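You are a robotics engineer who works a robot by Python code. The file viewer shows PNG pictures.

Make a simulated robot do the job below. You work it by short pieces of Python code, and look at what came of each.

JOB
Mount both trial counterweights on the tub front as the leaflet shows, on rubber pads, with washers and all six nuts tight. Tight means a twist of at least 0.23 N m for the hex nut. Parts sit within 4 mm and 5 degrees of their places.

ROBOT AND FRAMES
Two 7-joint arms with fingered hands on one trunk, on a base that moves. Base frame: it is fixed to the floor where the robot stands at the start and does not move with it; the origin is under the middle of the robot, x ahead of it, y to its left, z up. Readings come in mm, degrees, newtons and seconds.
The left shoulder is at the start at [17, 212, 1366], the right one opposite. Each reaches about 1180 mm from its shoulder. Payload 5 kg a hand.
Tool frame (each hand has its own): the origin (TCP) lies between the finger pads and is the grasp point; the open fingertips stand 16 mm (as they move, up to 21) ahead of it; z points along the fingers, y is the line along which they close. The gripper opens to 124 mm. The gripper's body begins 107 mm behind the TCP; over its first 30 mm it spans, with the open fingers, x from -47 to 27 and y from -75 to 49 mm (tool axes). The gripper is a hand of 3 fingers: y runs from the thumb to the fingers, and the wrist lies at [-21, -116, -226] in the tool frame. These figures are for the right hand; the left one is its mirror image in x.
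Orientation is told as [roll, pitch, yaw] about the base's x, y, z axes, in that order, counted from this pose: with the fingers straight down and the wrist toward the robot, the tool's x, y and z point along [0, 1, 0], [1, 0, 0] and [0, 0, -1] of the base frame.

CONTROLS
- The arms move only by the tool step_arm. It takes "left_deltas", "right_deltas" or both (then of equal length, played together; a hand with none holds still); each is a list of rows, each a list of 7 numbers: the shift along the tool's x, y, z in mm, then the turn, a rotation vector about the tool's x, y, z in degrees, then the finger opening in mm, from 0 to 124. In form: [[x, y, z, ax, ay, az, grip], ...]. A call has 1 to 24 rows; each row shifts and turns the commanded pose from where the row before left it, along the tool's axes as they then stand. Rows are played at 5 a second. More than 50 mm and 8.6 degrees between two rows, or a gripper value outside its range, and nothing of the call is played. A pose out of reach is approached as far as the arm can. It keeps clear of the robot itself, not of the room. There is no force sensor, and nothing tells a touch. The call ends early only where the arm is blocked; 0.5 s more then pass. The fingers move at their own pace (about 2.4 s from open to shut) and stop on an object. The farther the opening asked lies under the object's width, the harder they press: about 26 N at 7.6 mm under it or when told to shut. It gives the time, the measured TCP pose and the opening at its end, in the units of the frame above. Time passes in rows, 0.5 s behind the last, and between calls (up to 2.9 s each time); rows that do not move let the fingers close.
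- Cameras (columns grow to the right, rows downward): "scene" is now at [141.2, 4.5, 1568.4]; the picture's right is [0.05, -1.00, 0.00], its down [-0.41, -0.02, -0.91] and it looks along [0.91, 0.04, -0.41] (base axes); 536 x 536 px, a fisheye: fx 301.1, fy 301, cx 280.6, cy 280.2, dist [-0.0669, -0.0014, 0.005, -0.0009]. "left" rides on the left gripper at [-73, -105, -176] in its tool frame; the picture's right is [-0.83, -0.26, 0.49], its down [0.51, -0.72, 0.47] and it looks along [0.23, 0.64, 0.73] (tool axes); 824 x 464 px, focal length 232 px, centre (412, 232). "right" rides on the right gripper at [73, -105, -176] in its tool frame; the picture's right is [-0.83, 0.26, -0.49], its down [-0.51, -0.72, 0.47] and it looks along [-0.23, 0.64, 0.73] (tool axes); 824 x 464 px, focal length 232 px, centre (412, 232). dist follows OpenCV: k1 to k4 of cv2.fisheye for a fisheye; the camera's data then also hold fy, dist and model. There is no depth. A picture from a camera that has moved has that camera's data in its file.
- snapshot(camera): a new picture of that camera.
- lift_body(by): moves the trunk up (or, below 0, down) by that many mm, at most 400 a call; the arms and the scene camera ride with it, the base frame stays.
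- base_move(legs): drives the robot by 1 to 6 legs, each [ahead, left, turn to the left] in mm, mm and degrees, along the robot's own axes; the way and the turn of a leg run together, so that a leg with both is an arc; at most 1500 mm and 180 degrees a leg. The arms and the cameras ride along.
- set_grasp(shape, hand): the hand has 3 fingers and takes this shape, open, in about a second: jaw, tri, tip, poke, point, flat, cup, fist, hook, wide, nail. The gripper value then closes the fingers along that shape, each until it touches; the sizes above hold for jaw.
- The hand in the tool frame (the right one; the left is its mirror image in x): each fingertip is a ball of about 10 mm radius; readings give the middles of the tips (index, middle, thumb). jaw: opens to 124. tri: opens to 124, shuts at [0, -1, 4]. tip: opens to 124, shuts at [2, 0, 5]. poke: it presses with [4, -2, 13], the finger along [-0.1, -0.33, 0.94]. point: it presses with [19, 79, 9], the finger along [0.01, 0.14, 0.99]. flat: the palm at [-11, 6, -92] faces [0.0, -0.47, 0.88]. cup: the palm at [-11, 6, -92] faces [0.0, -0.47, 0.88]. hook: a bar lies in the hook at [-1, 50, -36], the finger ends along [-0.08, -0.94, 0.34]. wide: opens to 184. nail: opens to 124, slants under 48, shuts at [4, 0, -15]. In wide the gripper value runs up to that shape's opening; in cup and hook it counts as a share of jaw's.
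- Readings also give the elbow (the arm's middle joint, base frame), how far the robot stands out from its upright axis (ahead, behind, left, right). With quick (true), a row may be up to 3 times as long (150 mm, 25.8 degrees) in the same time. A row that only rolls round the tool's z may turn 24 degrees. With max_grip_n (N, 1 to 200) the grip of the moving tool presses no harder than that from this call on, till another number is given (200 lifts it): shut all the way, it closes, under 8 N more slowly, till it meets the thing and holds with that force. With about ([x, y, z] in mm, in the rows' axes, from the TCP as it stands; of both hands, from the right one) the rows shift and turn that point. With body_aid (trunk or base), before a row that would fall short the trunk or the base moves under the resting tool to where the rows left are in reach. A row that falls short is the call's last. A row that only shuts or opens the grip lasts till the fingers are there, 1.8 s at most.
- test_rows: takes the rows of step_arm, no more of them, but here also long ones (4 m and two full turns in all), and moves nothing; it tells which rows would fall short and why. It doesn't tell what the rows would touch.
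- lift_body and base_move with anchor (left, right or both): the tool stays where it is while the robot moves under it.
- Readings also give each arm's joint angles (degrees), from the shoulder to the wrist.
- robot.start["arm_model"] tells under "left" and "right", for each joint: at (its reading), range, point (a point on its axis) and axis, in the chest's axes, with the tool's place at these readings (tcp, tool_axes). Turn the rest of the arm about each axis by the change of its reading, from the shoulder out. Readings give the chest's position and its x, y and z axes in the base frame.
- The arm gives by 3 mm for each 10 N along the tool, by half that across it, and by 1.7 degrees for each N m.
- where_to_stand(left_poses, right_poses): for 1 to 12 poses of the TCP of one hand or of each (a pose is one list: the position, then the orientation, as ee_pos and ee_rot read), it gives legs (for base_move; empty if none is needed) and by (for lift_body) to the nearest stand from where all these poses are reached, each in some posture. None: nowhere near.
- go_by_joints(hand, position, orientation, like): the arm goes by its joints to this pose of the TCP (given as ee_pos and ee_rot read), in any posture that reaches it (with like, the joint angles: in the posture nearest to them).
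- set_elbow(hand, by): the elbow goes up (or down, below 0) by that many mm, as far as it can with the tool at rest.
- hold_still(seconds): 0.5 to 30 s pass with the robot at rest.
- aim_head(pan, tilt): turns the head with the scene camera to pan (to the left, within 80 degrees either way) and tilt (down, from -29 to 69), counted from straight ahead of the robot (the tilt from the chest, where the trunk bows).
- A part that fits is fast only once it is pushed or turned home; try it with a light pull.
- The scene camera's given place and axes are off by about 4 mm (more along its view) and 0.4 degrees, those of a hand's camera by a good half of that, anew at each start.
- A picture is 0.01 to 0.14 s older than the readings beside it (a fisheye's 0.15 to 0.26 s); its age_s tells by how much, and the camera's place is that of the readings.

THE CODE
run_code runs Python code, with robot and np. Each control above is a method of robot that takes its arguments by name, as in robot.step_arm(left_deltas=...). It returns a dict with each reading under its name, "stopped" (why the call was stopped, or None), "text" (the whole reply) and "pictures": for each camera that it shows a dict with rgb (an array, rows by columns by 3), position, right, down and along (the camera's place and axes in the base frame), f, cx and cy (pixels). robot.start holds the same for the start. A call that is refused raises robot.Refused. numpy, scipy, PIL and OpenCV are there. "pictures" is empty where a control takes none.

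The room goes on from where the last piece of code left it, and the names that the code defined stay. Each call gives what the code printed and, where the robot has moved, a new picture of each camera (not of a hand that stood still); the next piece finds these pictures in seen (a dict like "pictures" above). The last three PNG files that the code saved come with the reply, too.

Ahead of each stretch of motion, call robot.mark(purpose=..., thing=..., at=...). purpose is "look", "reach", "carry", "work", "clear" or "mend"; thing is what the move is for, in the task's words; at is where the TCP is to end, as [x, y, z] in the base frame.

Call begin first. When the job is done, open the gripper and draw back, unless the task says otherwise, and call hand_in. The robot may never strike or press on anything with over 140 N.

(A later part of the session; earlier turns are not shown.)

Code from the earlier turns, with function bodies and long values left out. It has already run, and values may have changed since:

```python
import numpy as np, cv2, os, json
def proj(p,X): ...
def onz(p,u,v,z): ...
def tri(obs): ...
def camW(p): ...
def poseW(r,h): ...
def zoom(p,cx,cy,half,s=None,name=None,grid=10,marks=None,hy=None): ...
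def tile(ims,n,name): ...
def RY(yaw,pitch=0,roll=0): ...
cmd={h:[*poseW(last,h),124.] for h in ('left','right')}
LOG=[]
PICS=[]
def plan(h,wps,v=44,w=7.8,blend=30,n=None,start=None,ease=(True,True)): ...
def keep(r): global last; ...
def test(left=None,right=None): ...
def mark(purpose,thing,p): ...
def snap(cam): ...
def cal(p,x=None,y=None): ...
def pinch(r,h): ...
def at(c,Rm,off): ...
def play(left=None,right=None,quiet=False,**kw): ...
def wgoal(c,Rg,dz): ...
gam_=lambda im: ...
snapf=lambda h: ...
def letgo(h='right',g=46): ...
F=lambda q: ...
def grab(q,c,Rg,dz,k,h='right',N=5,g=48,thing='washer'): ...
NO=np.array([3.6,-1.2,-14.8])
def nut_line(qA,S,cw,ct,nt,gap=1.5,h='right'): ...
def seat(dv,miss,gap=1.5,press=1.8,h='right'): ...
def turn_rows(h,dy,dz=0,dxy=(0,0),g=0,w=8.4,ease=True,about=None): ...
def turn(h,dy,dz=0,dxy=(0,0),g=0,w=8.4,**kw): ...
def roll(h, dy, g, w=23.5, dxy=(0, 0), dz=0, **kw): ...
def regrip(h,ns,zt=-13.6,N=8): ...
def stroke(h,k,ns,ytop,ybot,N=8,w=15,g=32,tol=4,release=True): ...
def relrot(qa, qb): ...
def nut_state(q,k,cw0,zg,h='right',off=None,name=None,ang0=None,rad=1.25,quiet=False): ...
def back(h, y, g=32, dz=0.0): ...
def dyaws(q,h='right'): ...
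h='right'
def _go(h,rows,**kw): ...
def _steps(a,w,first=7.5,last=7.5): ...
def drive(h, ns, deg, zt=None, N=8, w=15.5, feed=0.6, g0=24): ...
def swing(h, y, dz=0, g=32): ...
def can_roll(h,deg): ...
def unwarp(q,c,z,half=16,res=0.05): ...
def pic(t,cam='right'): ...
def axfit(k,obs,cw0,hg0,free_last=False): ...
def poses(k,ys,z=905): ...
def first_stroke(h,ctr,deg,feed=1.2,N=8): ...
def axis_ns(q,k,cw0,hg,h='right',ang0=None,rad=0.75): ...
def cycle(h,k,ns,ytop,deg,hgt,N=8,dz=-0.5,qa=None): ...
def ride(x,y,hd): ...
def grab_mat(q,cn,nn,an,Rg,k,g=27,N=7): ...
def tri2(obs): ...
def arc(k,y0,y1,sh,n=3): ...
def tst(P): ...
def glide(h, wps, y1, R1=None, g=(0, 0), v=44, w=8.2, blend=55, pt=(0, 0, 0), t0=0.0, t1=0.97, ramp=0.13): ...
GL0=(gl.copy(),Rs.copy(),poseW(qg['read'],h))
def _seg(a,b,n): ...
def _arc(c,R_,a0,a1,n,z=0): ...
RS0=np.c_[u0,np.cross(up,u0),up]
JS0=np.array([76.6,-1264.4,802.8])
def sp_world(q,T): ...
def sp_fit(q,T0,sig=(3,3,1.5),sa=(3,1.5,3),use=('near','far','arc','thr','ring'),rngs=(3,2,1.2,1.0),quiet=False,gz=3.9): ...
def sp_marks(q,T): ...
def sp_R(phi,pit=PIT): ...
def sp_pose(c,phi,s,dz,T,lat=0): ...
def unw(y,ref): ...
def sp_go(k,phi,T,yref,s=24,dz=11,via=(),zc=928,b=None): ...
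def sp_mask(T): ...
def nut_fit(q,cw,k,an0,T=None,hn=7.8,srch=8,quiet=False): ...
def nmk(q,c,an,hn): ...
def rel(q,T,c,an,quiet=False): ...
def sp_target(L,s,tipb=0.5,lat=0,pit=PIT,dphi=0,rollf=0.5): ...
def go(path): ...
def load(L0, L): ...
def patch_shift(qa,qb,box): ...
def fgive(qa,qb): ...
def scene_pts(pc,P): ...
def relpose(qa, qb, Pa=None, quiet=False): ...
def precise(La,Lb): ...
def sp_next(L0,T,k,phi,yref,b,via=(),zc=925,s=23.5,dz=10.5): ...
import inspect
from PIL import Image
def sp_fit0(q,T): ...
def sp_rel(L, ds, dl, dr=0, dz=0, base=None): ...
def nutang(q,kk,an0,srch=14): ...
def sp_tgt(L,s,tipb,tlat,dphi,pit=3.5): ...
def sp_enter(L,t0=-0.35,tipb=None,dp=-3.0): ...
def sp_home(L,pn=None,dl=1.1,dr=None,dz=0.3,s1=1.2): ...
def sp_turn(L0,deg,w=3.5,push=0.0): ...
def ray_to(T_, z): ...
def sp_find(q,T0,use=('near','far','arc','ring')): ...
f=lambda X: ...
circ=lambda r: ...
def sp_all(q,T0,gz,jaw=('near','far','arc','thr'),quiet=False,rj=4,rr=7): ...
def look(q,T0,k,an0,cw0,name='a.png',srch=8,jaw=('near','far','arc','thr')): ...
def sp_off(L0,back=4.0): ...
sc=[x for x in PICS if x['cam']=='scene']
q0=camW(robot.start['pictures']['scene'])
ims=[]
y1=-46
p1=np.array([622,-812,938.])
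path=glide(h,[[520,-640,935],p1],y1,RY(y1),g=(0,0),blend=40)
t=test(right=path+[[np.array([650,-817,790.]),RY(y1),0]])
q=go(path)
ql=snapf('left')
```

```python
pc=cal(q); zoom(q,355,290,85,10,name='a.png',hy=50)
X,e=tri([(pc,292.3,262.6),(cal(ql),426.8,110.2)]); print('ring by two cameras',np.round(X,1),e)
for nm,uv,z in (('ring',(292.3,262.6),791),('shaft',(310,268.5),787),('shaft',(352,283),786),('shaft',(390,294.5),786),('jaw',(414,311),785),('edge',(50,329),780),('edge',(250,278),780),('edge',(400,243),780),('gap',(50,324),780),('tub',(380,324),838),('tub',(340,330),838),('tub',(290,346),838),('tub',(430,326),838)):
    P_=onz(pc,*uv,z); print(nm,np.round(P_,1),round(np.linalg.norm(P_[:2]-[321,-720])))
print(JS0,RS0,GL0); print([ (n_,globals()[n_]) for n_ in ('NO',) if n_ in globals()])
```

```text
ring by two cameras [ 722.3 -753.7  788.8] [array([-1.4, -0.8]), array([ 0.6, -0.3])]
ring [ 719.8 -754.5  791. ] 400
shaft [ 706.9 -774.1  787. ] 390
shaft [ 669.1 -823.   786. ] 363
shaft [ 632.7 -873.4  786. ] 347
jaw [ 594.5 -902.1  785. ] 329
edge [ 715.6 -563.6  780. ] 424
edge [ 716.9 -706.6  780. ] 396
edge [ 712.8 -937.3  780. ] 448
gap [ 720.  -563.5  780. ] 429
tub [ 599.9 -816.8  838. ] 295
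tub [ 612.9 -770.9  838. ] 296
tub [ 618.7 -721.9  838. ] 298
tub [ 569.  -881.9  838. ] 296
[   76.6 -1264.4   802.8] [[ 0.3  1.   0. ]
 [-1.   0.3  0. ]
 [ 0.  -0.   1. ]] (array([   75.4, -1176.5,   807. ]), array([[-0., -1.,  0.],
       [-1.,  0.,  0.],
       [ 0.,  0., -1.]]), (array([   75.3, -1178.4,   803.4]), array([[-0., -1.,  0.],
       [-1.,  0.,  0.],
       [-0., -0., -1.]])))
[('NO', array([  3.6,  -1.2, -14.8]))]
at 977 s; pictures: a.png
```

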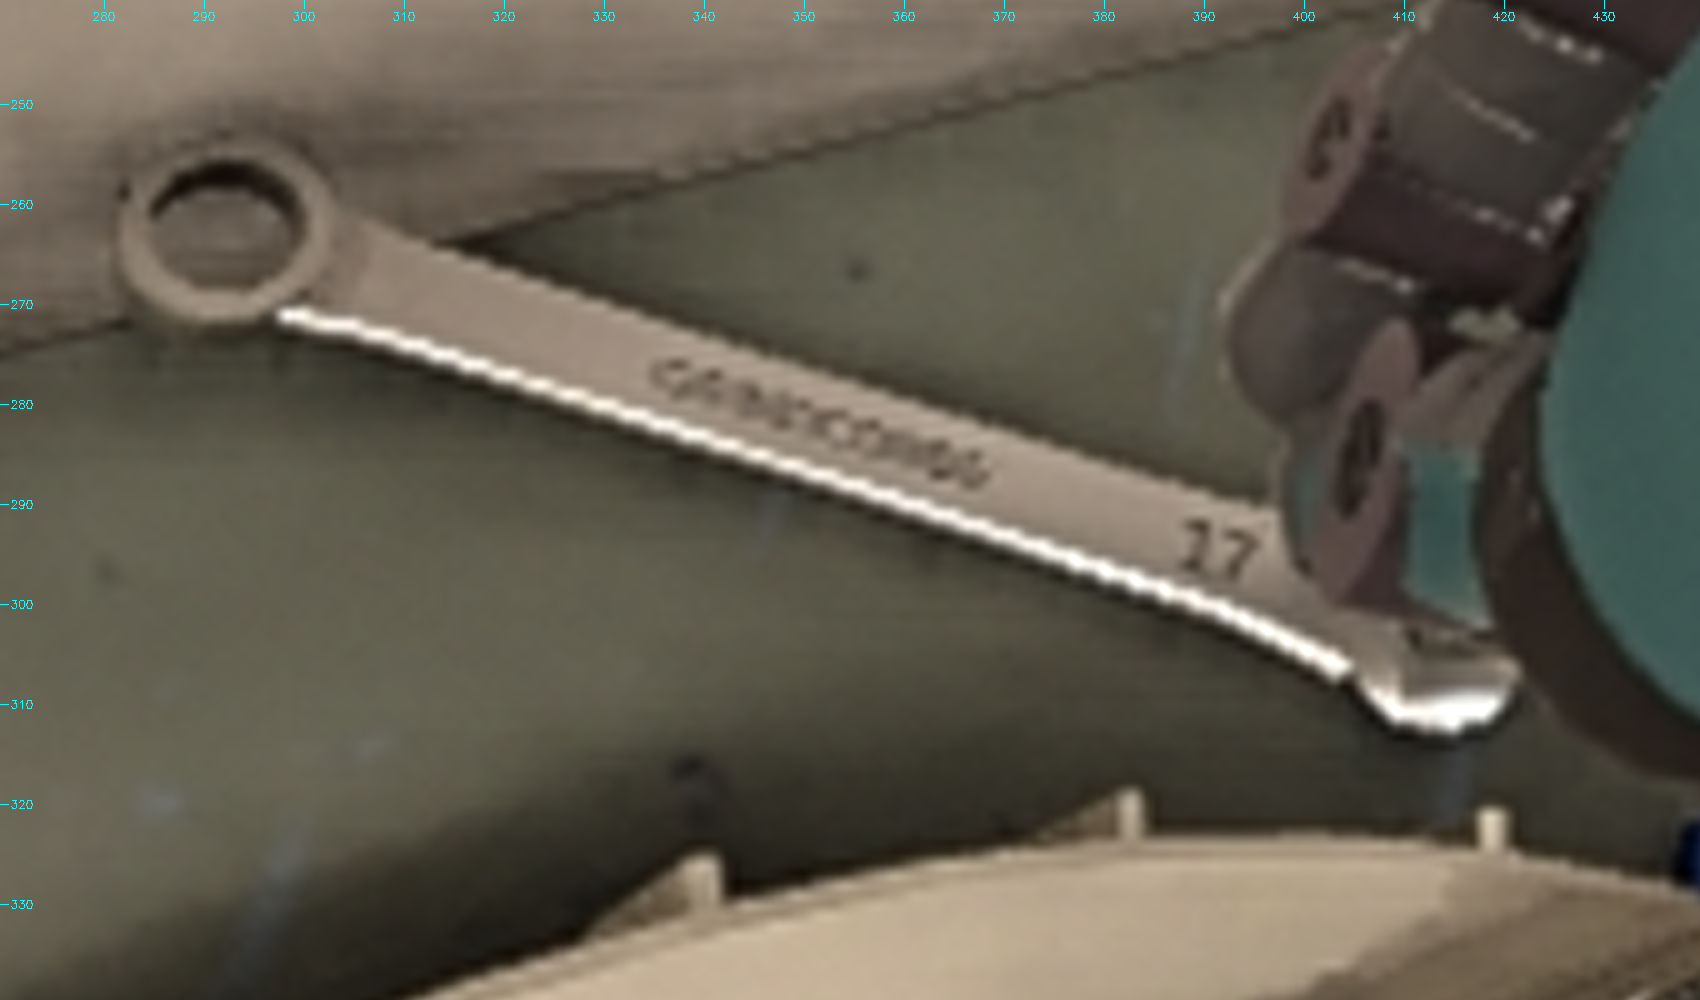

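```python
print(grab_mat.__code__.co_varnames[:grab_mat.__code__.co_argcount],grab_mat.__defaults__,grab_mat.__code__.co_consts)
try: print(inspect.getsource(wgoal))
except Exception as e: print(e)
seenw={}
for l in LOG:
    if l.get('right_shape')=='nail' and 'right_fingertips' in l:
        kx=round(l['right_grip_width']/4)
        seenw.setdefault(kx,[]).append(np.r_[l['right_grip_width'],np.ravel(l['right_fingertips'])])
for kx in sorted(seenw): print(len(seenw[kx]),np.round(np.median(seenw[kx],0),1).tolist())
print([(i,x['cam'],x['read']['t'],x['read'].get('right_shape'),x['read'].get('right_grip_width'),x['read'].get('left_shape')) for i,x in enumerate(PICS) if x['cam']!='right' and x['read'] and 'nail' in (x['read'].get('right_shape'),x['read'].get('left_shape'))][-40:])
low=[(l['t'],round(poseW(l,'right')[0][2],1),l['right_grip_width'],l['right_fingertips']) for l in LOG if l.get('right_shape')=='nail' and 'right_ee_pos' in l and l['right_ee_pos'][2]<786]
for x in low[-24:]: print(x)
```

```text
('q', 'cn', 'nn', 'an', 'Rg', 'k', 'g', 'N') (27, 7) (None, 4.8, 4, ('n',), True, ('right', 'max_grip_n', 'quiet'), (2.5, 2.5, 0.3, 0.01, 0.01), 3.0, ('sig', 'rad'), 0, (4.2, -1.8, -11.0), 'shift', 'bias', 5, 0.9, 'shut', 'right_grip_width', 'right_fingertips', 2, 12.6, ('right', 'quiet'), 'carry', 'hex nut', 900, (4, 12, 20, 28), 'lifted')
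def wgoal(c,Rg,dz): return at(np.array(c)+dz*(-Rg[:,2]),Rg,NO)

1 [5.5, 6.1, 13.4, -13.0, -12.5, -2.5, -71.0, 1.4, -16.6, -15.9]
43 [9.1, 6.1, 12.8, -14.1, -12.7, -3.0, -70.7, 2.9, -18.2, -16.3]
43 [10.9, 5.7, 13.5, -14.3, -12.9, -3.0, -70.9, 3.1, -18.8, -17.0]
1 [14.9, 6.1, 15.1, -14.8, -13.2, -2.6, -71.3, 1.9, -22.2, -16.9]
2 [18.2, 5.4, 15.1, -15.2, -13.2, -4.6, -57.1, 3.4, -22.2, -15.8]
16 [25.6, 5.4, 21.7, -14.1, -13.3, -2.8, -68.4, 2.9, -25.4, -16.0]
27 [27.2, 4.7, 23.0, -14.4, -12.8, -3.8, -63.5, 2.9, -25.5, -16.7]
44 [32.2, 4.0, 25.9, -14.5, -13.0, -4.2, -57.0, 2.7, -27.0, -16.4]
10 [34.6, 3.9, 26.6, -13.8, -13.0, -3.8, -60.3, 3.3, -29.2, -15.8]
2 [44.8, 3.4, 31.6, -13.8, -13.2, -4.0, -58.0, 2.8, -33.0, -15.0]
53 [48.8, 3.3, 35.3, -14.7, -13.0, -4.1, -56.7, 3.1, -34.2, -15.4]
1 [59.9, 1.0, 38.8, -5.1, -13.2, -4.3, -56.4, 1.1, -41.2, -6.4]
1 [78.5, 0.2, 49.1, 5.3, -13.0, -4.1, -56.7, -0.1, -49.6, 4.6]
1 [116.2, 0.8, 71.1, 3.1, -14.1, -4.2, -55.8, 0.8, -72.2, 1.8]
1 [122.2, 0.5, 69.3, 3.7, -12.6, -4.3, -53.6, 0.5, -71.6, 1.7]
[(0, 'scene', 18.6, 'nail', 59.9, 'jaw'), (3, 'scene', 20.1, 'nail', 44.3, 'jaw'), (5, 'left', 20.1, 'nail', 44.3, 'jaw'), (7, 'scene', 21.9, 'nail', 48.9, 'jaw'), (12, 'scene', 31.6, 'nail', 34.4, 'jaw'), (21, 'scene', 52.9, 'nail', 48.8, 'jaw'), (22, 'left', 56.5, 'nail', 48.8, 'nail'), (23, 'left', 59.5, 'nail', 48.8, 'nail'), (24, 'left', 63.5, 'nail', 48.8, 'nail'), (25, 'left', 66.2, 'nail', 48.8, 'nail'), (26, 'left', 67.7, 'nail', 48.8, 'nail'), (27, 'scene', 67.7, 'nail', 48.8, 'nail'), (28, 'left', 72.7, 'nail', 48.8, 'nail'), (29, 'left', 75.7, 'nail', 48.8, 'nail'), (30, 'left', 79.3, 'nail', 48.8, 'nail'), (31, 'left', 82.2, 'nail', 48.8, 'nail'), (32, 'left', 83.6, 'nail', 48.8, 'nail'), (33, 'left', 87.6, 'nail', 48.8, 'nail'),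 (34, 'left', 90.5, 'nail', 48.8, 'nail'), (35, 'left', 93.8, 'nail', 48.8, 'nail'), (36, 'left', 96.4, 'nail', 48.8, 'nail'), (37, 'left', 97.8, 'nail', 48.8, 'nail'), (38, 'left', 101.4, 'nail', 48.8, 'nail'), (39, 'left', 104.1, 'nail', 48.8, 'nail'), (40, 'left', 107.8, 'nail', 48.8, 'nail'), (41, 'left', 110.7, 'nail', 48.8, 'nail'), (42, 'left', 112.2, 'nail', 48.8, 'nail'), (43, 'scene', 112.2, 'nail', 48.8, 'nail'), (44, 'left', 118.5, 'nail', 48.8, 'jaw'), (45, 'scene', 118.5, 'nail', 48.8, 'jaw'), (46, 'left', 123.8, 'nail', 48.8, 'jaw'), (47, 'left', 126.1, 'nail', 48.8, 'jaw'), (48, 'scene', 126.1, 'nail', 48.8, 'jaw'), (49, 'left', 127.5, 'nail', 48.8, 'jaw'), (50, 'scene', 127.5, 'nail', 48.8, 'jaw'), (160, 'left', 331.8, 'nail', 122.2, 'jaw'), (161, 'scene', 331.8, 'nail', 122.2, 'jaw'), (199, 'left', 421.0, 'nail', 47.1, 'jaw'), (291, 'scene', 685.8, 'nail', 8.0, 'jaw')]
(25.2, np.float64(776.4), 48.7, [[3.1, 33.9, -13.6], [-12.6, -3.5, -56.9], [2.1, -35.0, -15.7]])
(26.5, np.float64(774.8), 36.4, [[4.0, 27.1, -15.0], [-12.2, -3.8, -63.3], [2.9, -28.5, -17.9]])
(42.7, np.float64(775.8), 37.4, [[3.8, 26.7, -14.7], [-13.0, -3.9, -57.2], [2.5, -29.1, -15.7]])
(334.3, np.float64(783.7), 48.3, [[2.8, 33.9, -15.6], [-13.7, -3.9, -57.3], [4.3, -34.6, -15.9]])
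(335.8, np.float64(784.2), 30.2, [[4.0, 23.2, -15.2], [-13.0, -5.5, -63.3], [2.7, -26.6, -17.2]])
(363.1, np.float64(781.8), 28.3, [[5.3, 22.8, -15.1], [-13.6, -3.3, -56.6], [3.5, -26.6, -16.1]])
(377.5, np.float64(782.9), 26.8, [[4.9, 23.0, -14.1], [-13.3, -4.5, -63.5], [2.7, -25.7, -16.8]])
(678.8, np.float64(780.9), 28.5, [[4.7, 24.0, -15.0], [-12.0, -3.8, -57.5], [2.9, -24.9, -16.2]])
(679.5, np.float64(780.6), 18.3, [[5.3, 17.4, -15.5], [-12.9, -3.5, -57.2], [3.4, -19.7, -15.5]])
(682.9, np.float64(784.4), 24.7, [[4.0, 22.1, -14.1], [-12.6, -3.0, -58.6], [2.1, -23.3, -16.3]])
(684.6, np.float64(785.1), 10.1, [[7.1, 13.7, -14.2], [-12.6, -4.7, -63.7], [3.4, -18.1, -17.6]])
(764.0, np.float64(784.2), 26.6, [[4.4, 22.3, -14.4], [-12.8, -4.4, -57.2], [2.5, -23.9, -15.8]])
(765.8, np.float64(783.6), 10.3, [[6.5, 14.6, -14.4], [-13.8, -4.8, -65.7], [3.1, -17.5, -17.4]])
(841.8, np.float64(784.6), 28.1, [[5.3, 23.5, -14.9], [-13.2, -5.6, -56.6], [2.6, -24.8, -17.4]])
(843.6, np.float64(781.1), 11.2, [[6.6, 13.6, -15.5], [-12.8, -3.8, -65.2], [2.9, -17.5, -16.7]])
at 977 s; pictures: none, as the robot has not moved
```

```python
ims=[]
for i,x in enumerate(PICS):
    if x['cam']=='left' and x['read'] and x['read'].get('right_shape')=='nail':
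        p_,R_=poseW(x['read'],'right'); pc_=cal(x); d=p_-pc_['position']; u=proj(pc_,p_+R_@[0,0,-50])
        if d@pc_['along']>0 and 0<u[0]<824 and 0<u[1]<464: print(i,x['read']['t'],np.round(u),round(np.linalg.norm(d)),np.round(R_.T@d/np.linalg.norm(d),2),x['read']['right_grip_width'])
for i,x in enumerate(PICS):
    if x['cam']=='right' and x['read'] and x['read'].get('left_shape')=='nail':
        p_,R_=poseW(x['read'],'left'); pc_=cal(x); d=p_-pc_['position']; u=proj(pc_,p_+R_@[0,0,-50])
        if d@pc_['along']>0 and 0<u[0]<824 and 0<u[1]<464: print('R',i,x['read']['t'],np.round(u),round(np.linalg.norm(d)),np.round(R_.T@d/np.linalg.norm(d),2))
qn=pic(678.8); p_,R_=poseW(qn['read'],'right')
G=np.array([[3,y,z] for y in range(-80,81,10) for z in range(-100,1,20)],float)
zoom(qn,430,275,100,8,hy=85,name='a.png',marks=proj(cal(qn),p_+G@R_.T))
```

```text
44 118.5 [269.  68.] 996 [-1.   0.   0.1] 48.8
46 123.8 [237.  34.] 988 [-1.  0.  0.] 48.8
47 126.1 [237.  34.] 988 [-1.  0.  0.] 48.8
49 127.5 [239.  36.] 988 [-1.  0.  0.] 48.8
199 421.0 [692.  63.] 391 [-0.2 -0.8  0.6] 47.1
at 977 s; pictures: a.png
```

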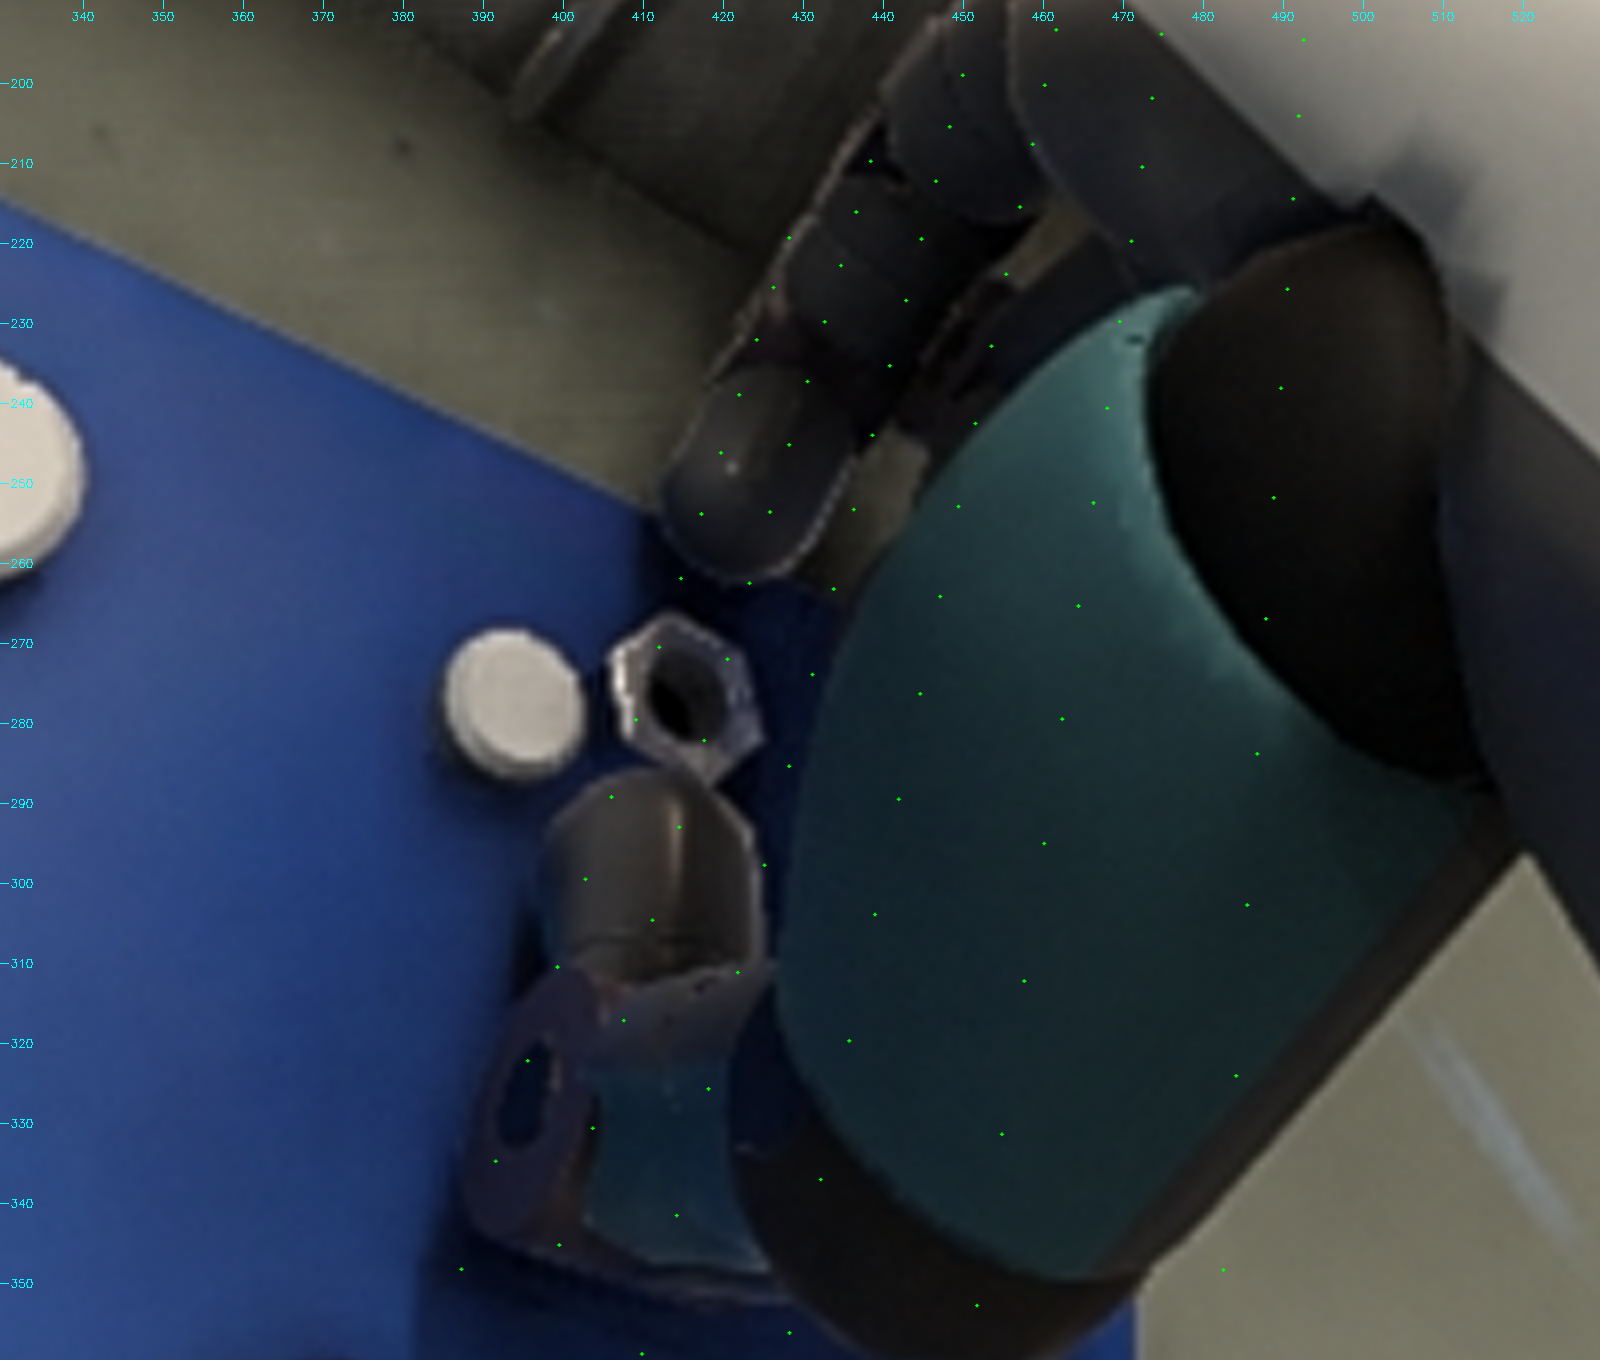

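```python
def topview(qq,x0,x1,y0,y1,z,s=3):
    xs=np.arange(x1,x0,-1/s); ys=np.arange(y1,y0,-1/s); X,Y=np.meshgrid(xs,ys,indexing='ij'); pc_=cal(qq) if qq['cam']!='scene' else qq
    U=proj(pc_,np.stack([X,Y,np.full_like(X,z)],-1)).astype(np.float32); im=gam_(cv2.remap(qq['rgb'],U[...,0],U[...,1],cv2.INTER_CUBIC)); im=np.ascontiguousarray(im)
    for x in range(int(np.ceil(x0/20))*20,int(x1),20): cv2.line(im,(0,int((x1-x)*s)),(10,int((x1-x)*s)),(0,255,255)); cv2.putText(im,str(x),(12,int((x1-x)*s)+4),0,0.4,(0,255,255))
    for y in range(int(np.ceil(y0/20))*20,int(y1),20): cv2.line(im,(int((y1-y)*s),0),(int((y1-y)*s),10),(0,255,255)); cv2.putText(im,str(y),(int((y1-y)*s)-16,22),0,0.4,(0,255,255))
    return im
qBL=pic(975.2); ql=snapf('left')
tile([topview(x,200,540,-600,-420,888.8) for x in (qBL,ql,snap('scene'))],3,'a.png')
tile([topview(q,570,750,-940,-720,786.5,4),topview(q,570,750,-940,-720,838,4)],2,'b.png')
```

```text
at 977 s; pictures: a.png, b.png
```

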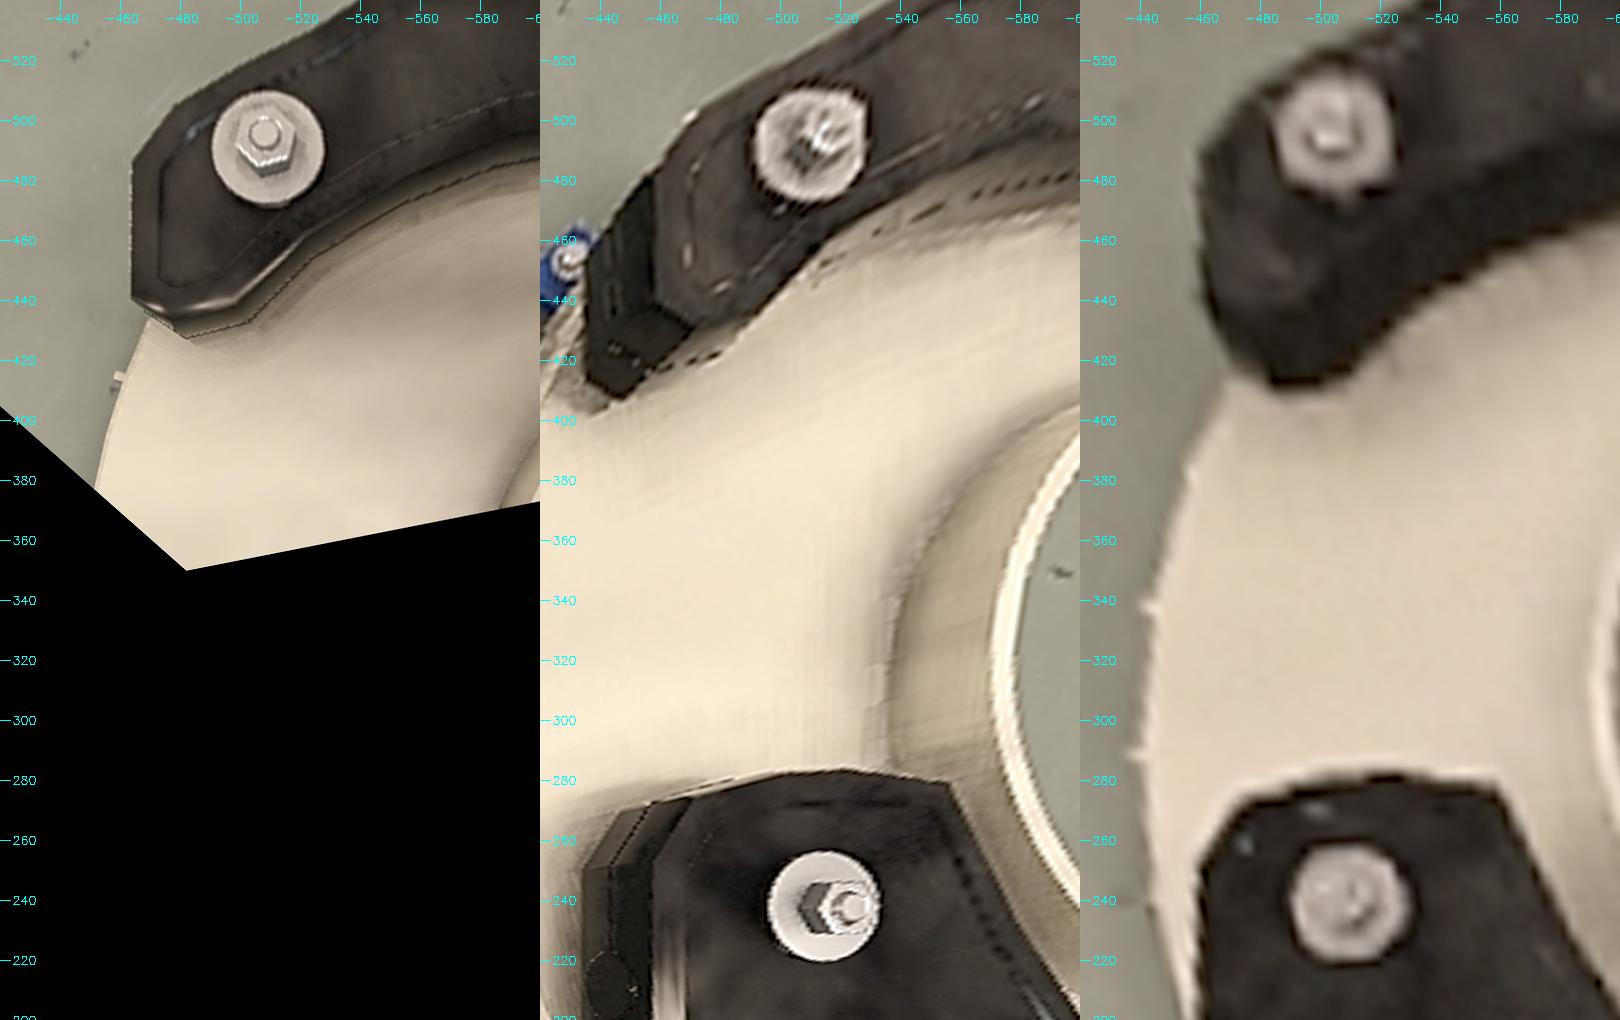

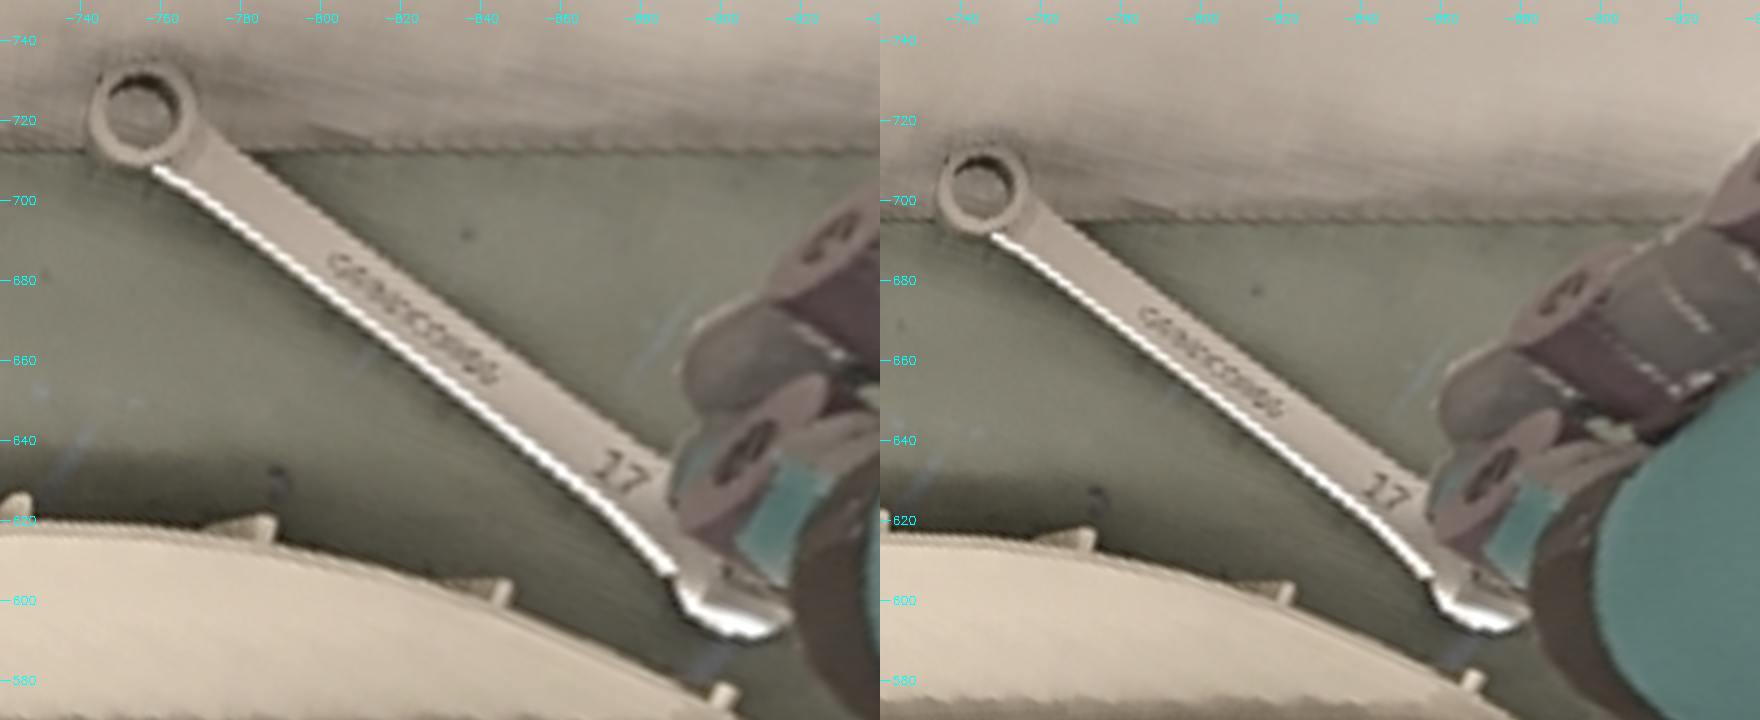

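```python
PG=np.array([663,-832.5]); yg=-39.5; Rg=RY(yg); b=np.array([-0.2,-2.5,0])
def nailp(z,off=1.5): return np.r_[PG+Rg[:2,1]*off-(Rg@NO)[:2],z]
mark('mend','spanner',nailp(776))
r=robot.set_grasp(shape='nail',hand='right'); keep(r); print(r['right_grip_width'],r['right_fingertips'],np.round(poseW(r,h)[0],1))
p0=cmd[h][0].copy(); pa=np.array([640,-820,905.]); pb=nailp(838)-b
path=plan(h,[(pa,RY(-42),20),(pb,Rg,20)],n=13,blend=25); path=[[a,b_,20] for a,b_,_ in path]
print(np.round([x[0] for x in path])); t=test(right=path+[[nailp(776)-b,Rg,20]]); assert 'every row' in t['text']
q=go(path)
p_,R_=poseW(q['read'],h); print(np.round(p_,1))
tile([topview(q,590,750,-900,-740,786.5,5),gam_(zoom(q,400,290,80,5,hy=80))],2,'a.png')
```

```text
115.6 [[0.9, 66.5, 4.9], [-13.1, -3.8, -56.4], [0.2, -65.1, 4.0]] [ 622.  -815.5  937.2]
[[ 624. -813.  934.]
 [ 628. -815.  927.]
 [ 632. -817.  919.]
 [ 637. -819.  910.]
 [ 640. -821.  902.]
 [ 644. -823.  893.]
 [ 647. -825.  884.]
 [ 650. -827.  875.]
 [ 653. -828.  866.]
 [ 657. -830.  857.]
 [ 660. -832.  848.]
 [ 662. -834.  841.]
 [ 663. -834.  838.]]
14 rows: every row is in reach
right fingertips at the last pose, as now bent (base frame): [[1668.0, -298.0, 772.0], [1595.0, -314.0, 832.0], [1529.0, -302.0, 773.0]]
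t 981.0 yaw -39.5 g 20.2 [[5.0, 20.1, -14.4], [-12.4, -3.3, -57.0], [3.1, -21.0, -17.2]] bias [ 0.7 -0.1 -0.1] dyaw -0.31
[ 663.7 -834.6  837.9]
at 981 s; pictures: scene, right, a.png
```

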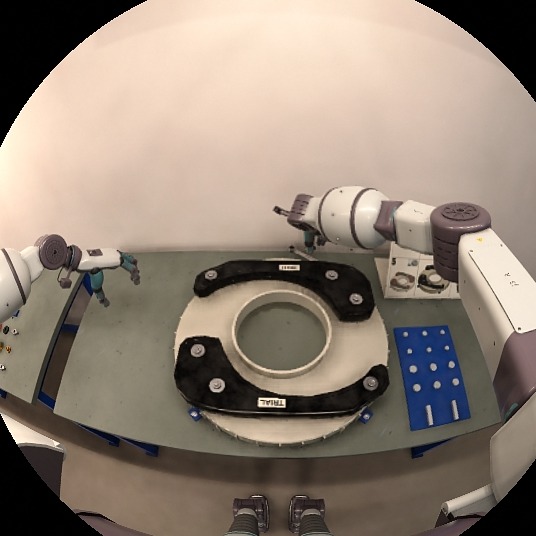

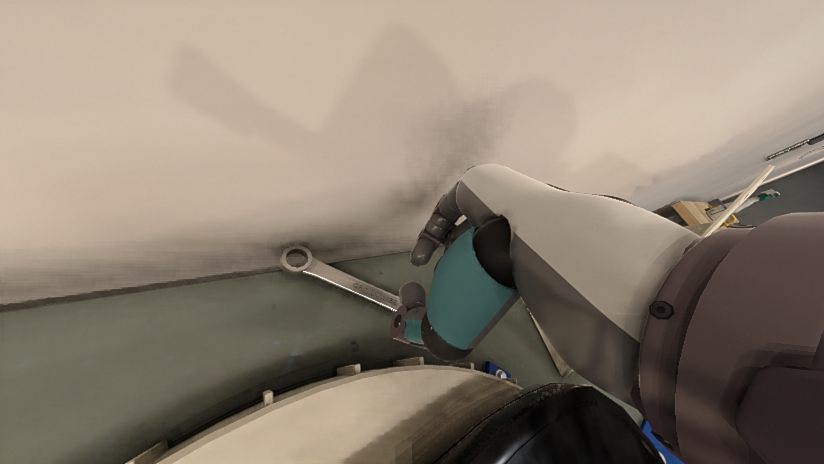

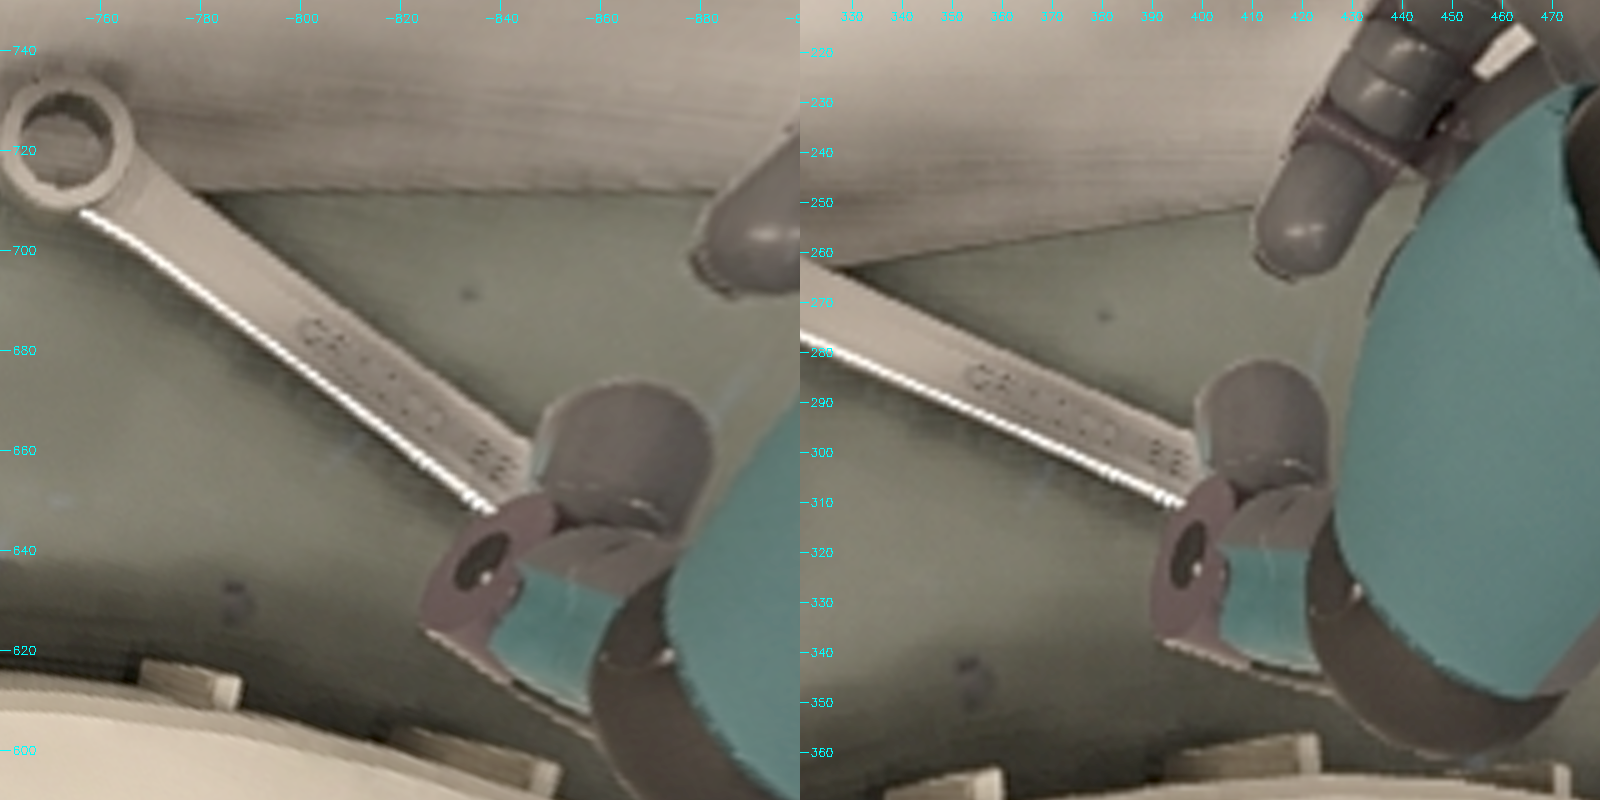

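```python
nrm=np.array([0.795,-0.606,0]); g1=cmd[h][0]-nrm*1.9; g1[2]=779.5
q=go(plan(h,[(g1,Rg,20)],n=5))
p_,R_=poseW(q['read'],h); print(np.round(p_,1))
tile([topview(q,590,750,-900,-740,786.5,5),gam_(zoom(q,400,290,80,5,hy=80))],2,'a.png')
```

```text
t 982.4 yaw -39.5 g 20.4 [[5.5, 19.7, -15.4], [-12.4, -3.3, -57.0], [3.1, -21.0, -17.2]] bias [ 0.6 -1.6  1. ] dyaw -0.25
[ 662.1 -834.9  780.5]
at 982 s; pictures: scene, right, a.png
```

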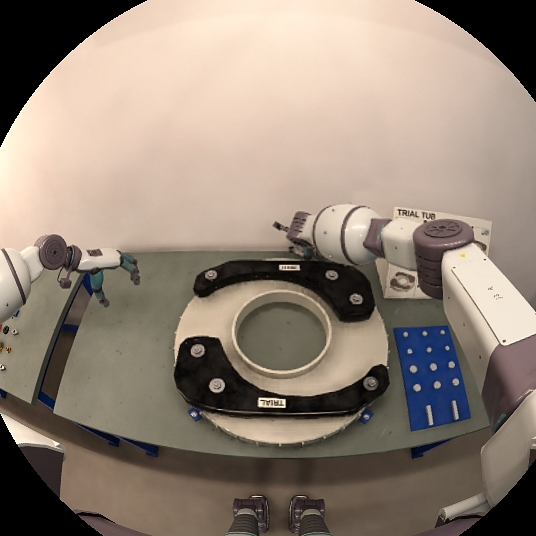

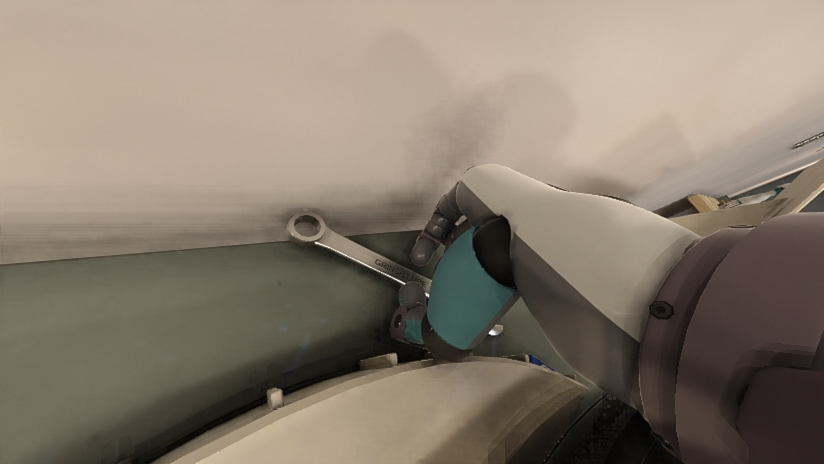

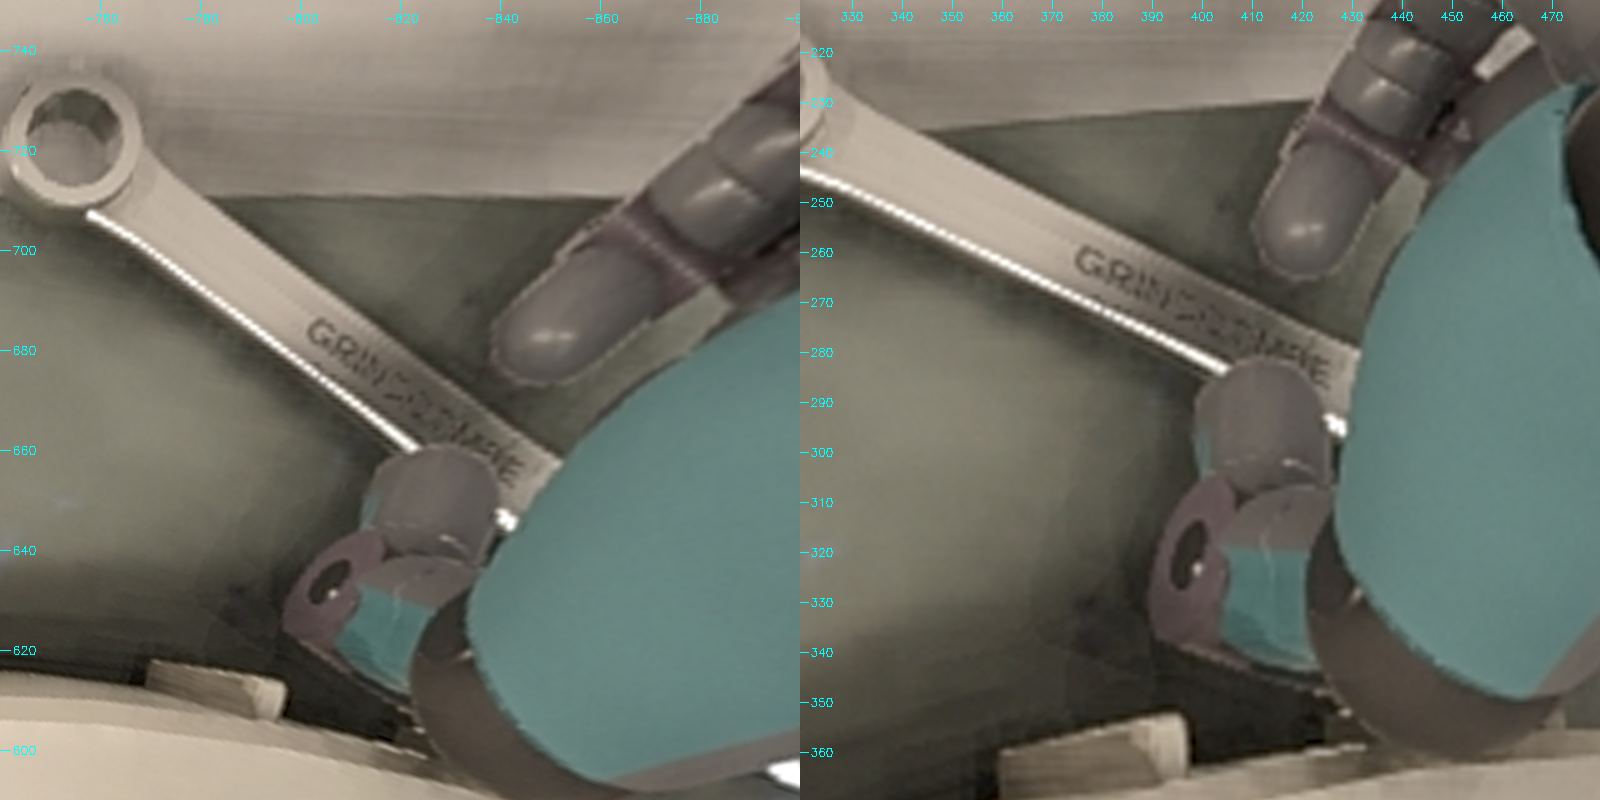

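```python
g2=cmd[h][0]-nrm*0.8; g2[2]=774.0
r=play(right=[[g2+[0,0,2.5],Rg,20],[g2,Rg,20]],quiet=True); print('down',np.round(poseW(r,h)[0],1),r['right_fingertips'])
r=play(right=[[g2,Rg,0]],max_grip_n=7,quiet=True); print('shut',r['right_grip_width'],r['right_fingertips'],np.round(poseW(r,h)[0],1)); qa=snapf(h)
tile([gam_(zoom(qa,390,280,120,4,hy=90))],1,'a.png')
```

```text
down [ 663.7 -834.4  775.5] [[5.5, 19.7, -15.4], [-12.4, -3.3, -57.0], [2.7, -19.7, -15.7]]
shut 12.6 [[5.1, 15.1, -13.9], [-12.4, -3.3, -57.0], [2.9, -18.2, -16.5]] [ 663.8 -835.   775.6]
at 984 s; pictures: scene, right, a.png
```

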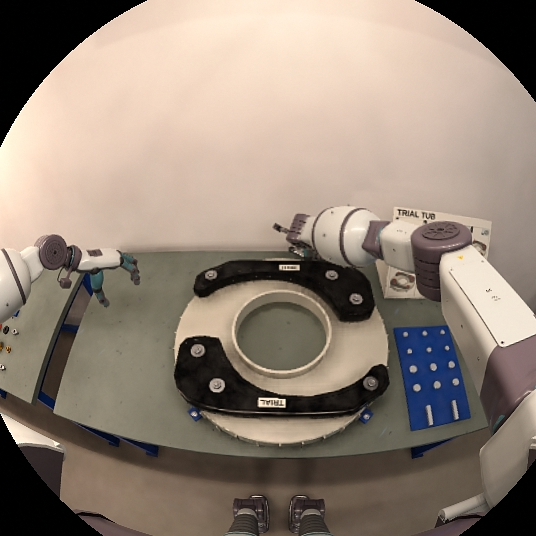

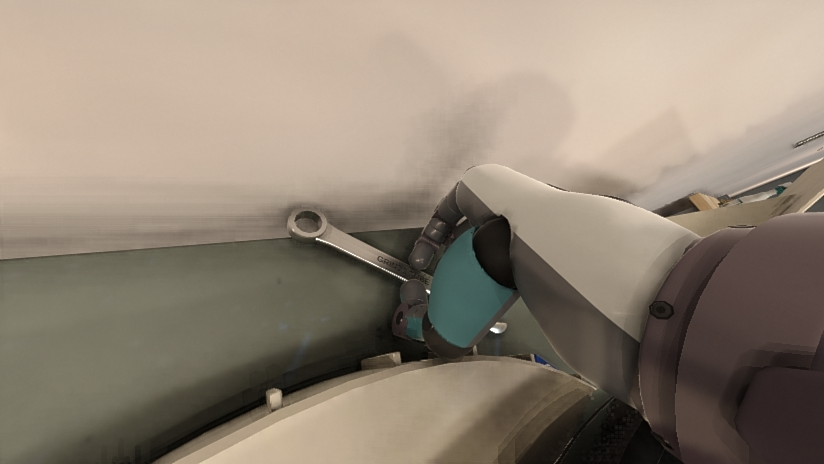

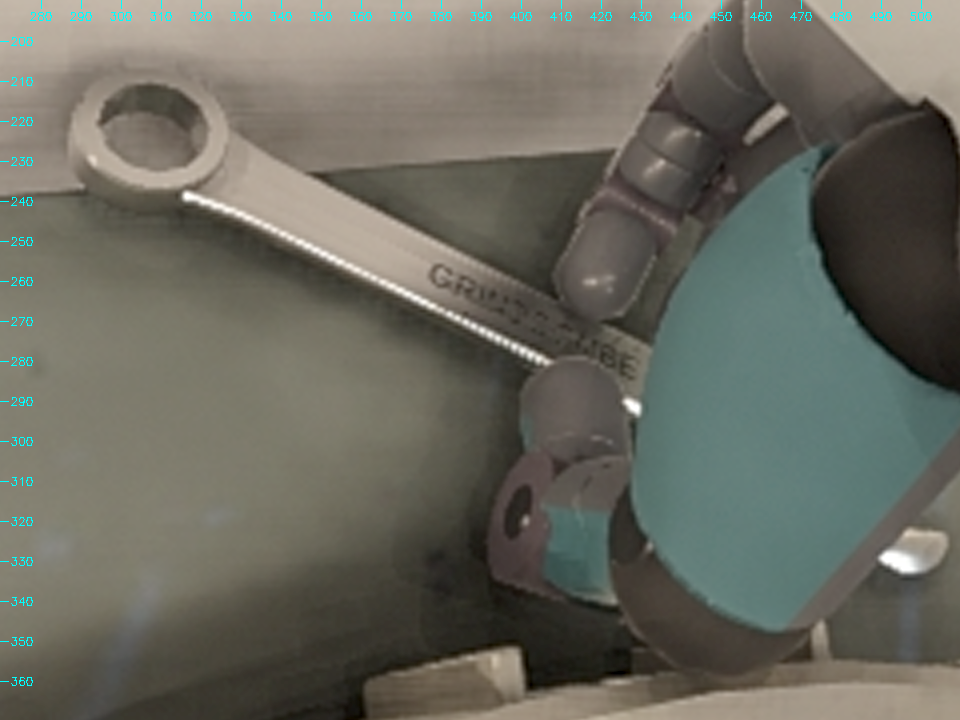

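```python
r=play(right=[[g2,Rg,0]],max_grip_n=12,quiet=True); print('firm',r['right_grip_width'],r['right_fingertips'],np.round(poseW(r,h)[0],1))
q=go([[g2+[0,0,z],Rg,0] for z in (4,11,18,23)])
tile([gam_(zoom(qa,400,280,115,4,hy=90)),gam_(zoom(q,400,280,115,4,hy=90))],2,'a.png')
```

```text
firm 11.6 [[4.8, 16.0, -14.9], [-13.2, -4.0, -61.6], [3.3, -16.7, -16.5]] [ 663.6 -833.9  775.6]
t 985.5 yaw -39.5 g 10.3 [[5.1, 14.8, -13.4], [-13.5, -4.3, -63.7], [2.6, -15.7, -16.8]] bias [ 0.5 -1.5  1.5] dyaw -0.31
at 986 s; pictures: scene, right, a.png
```

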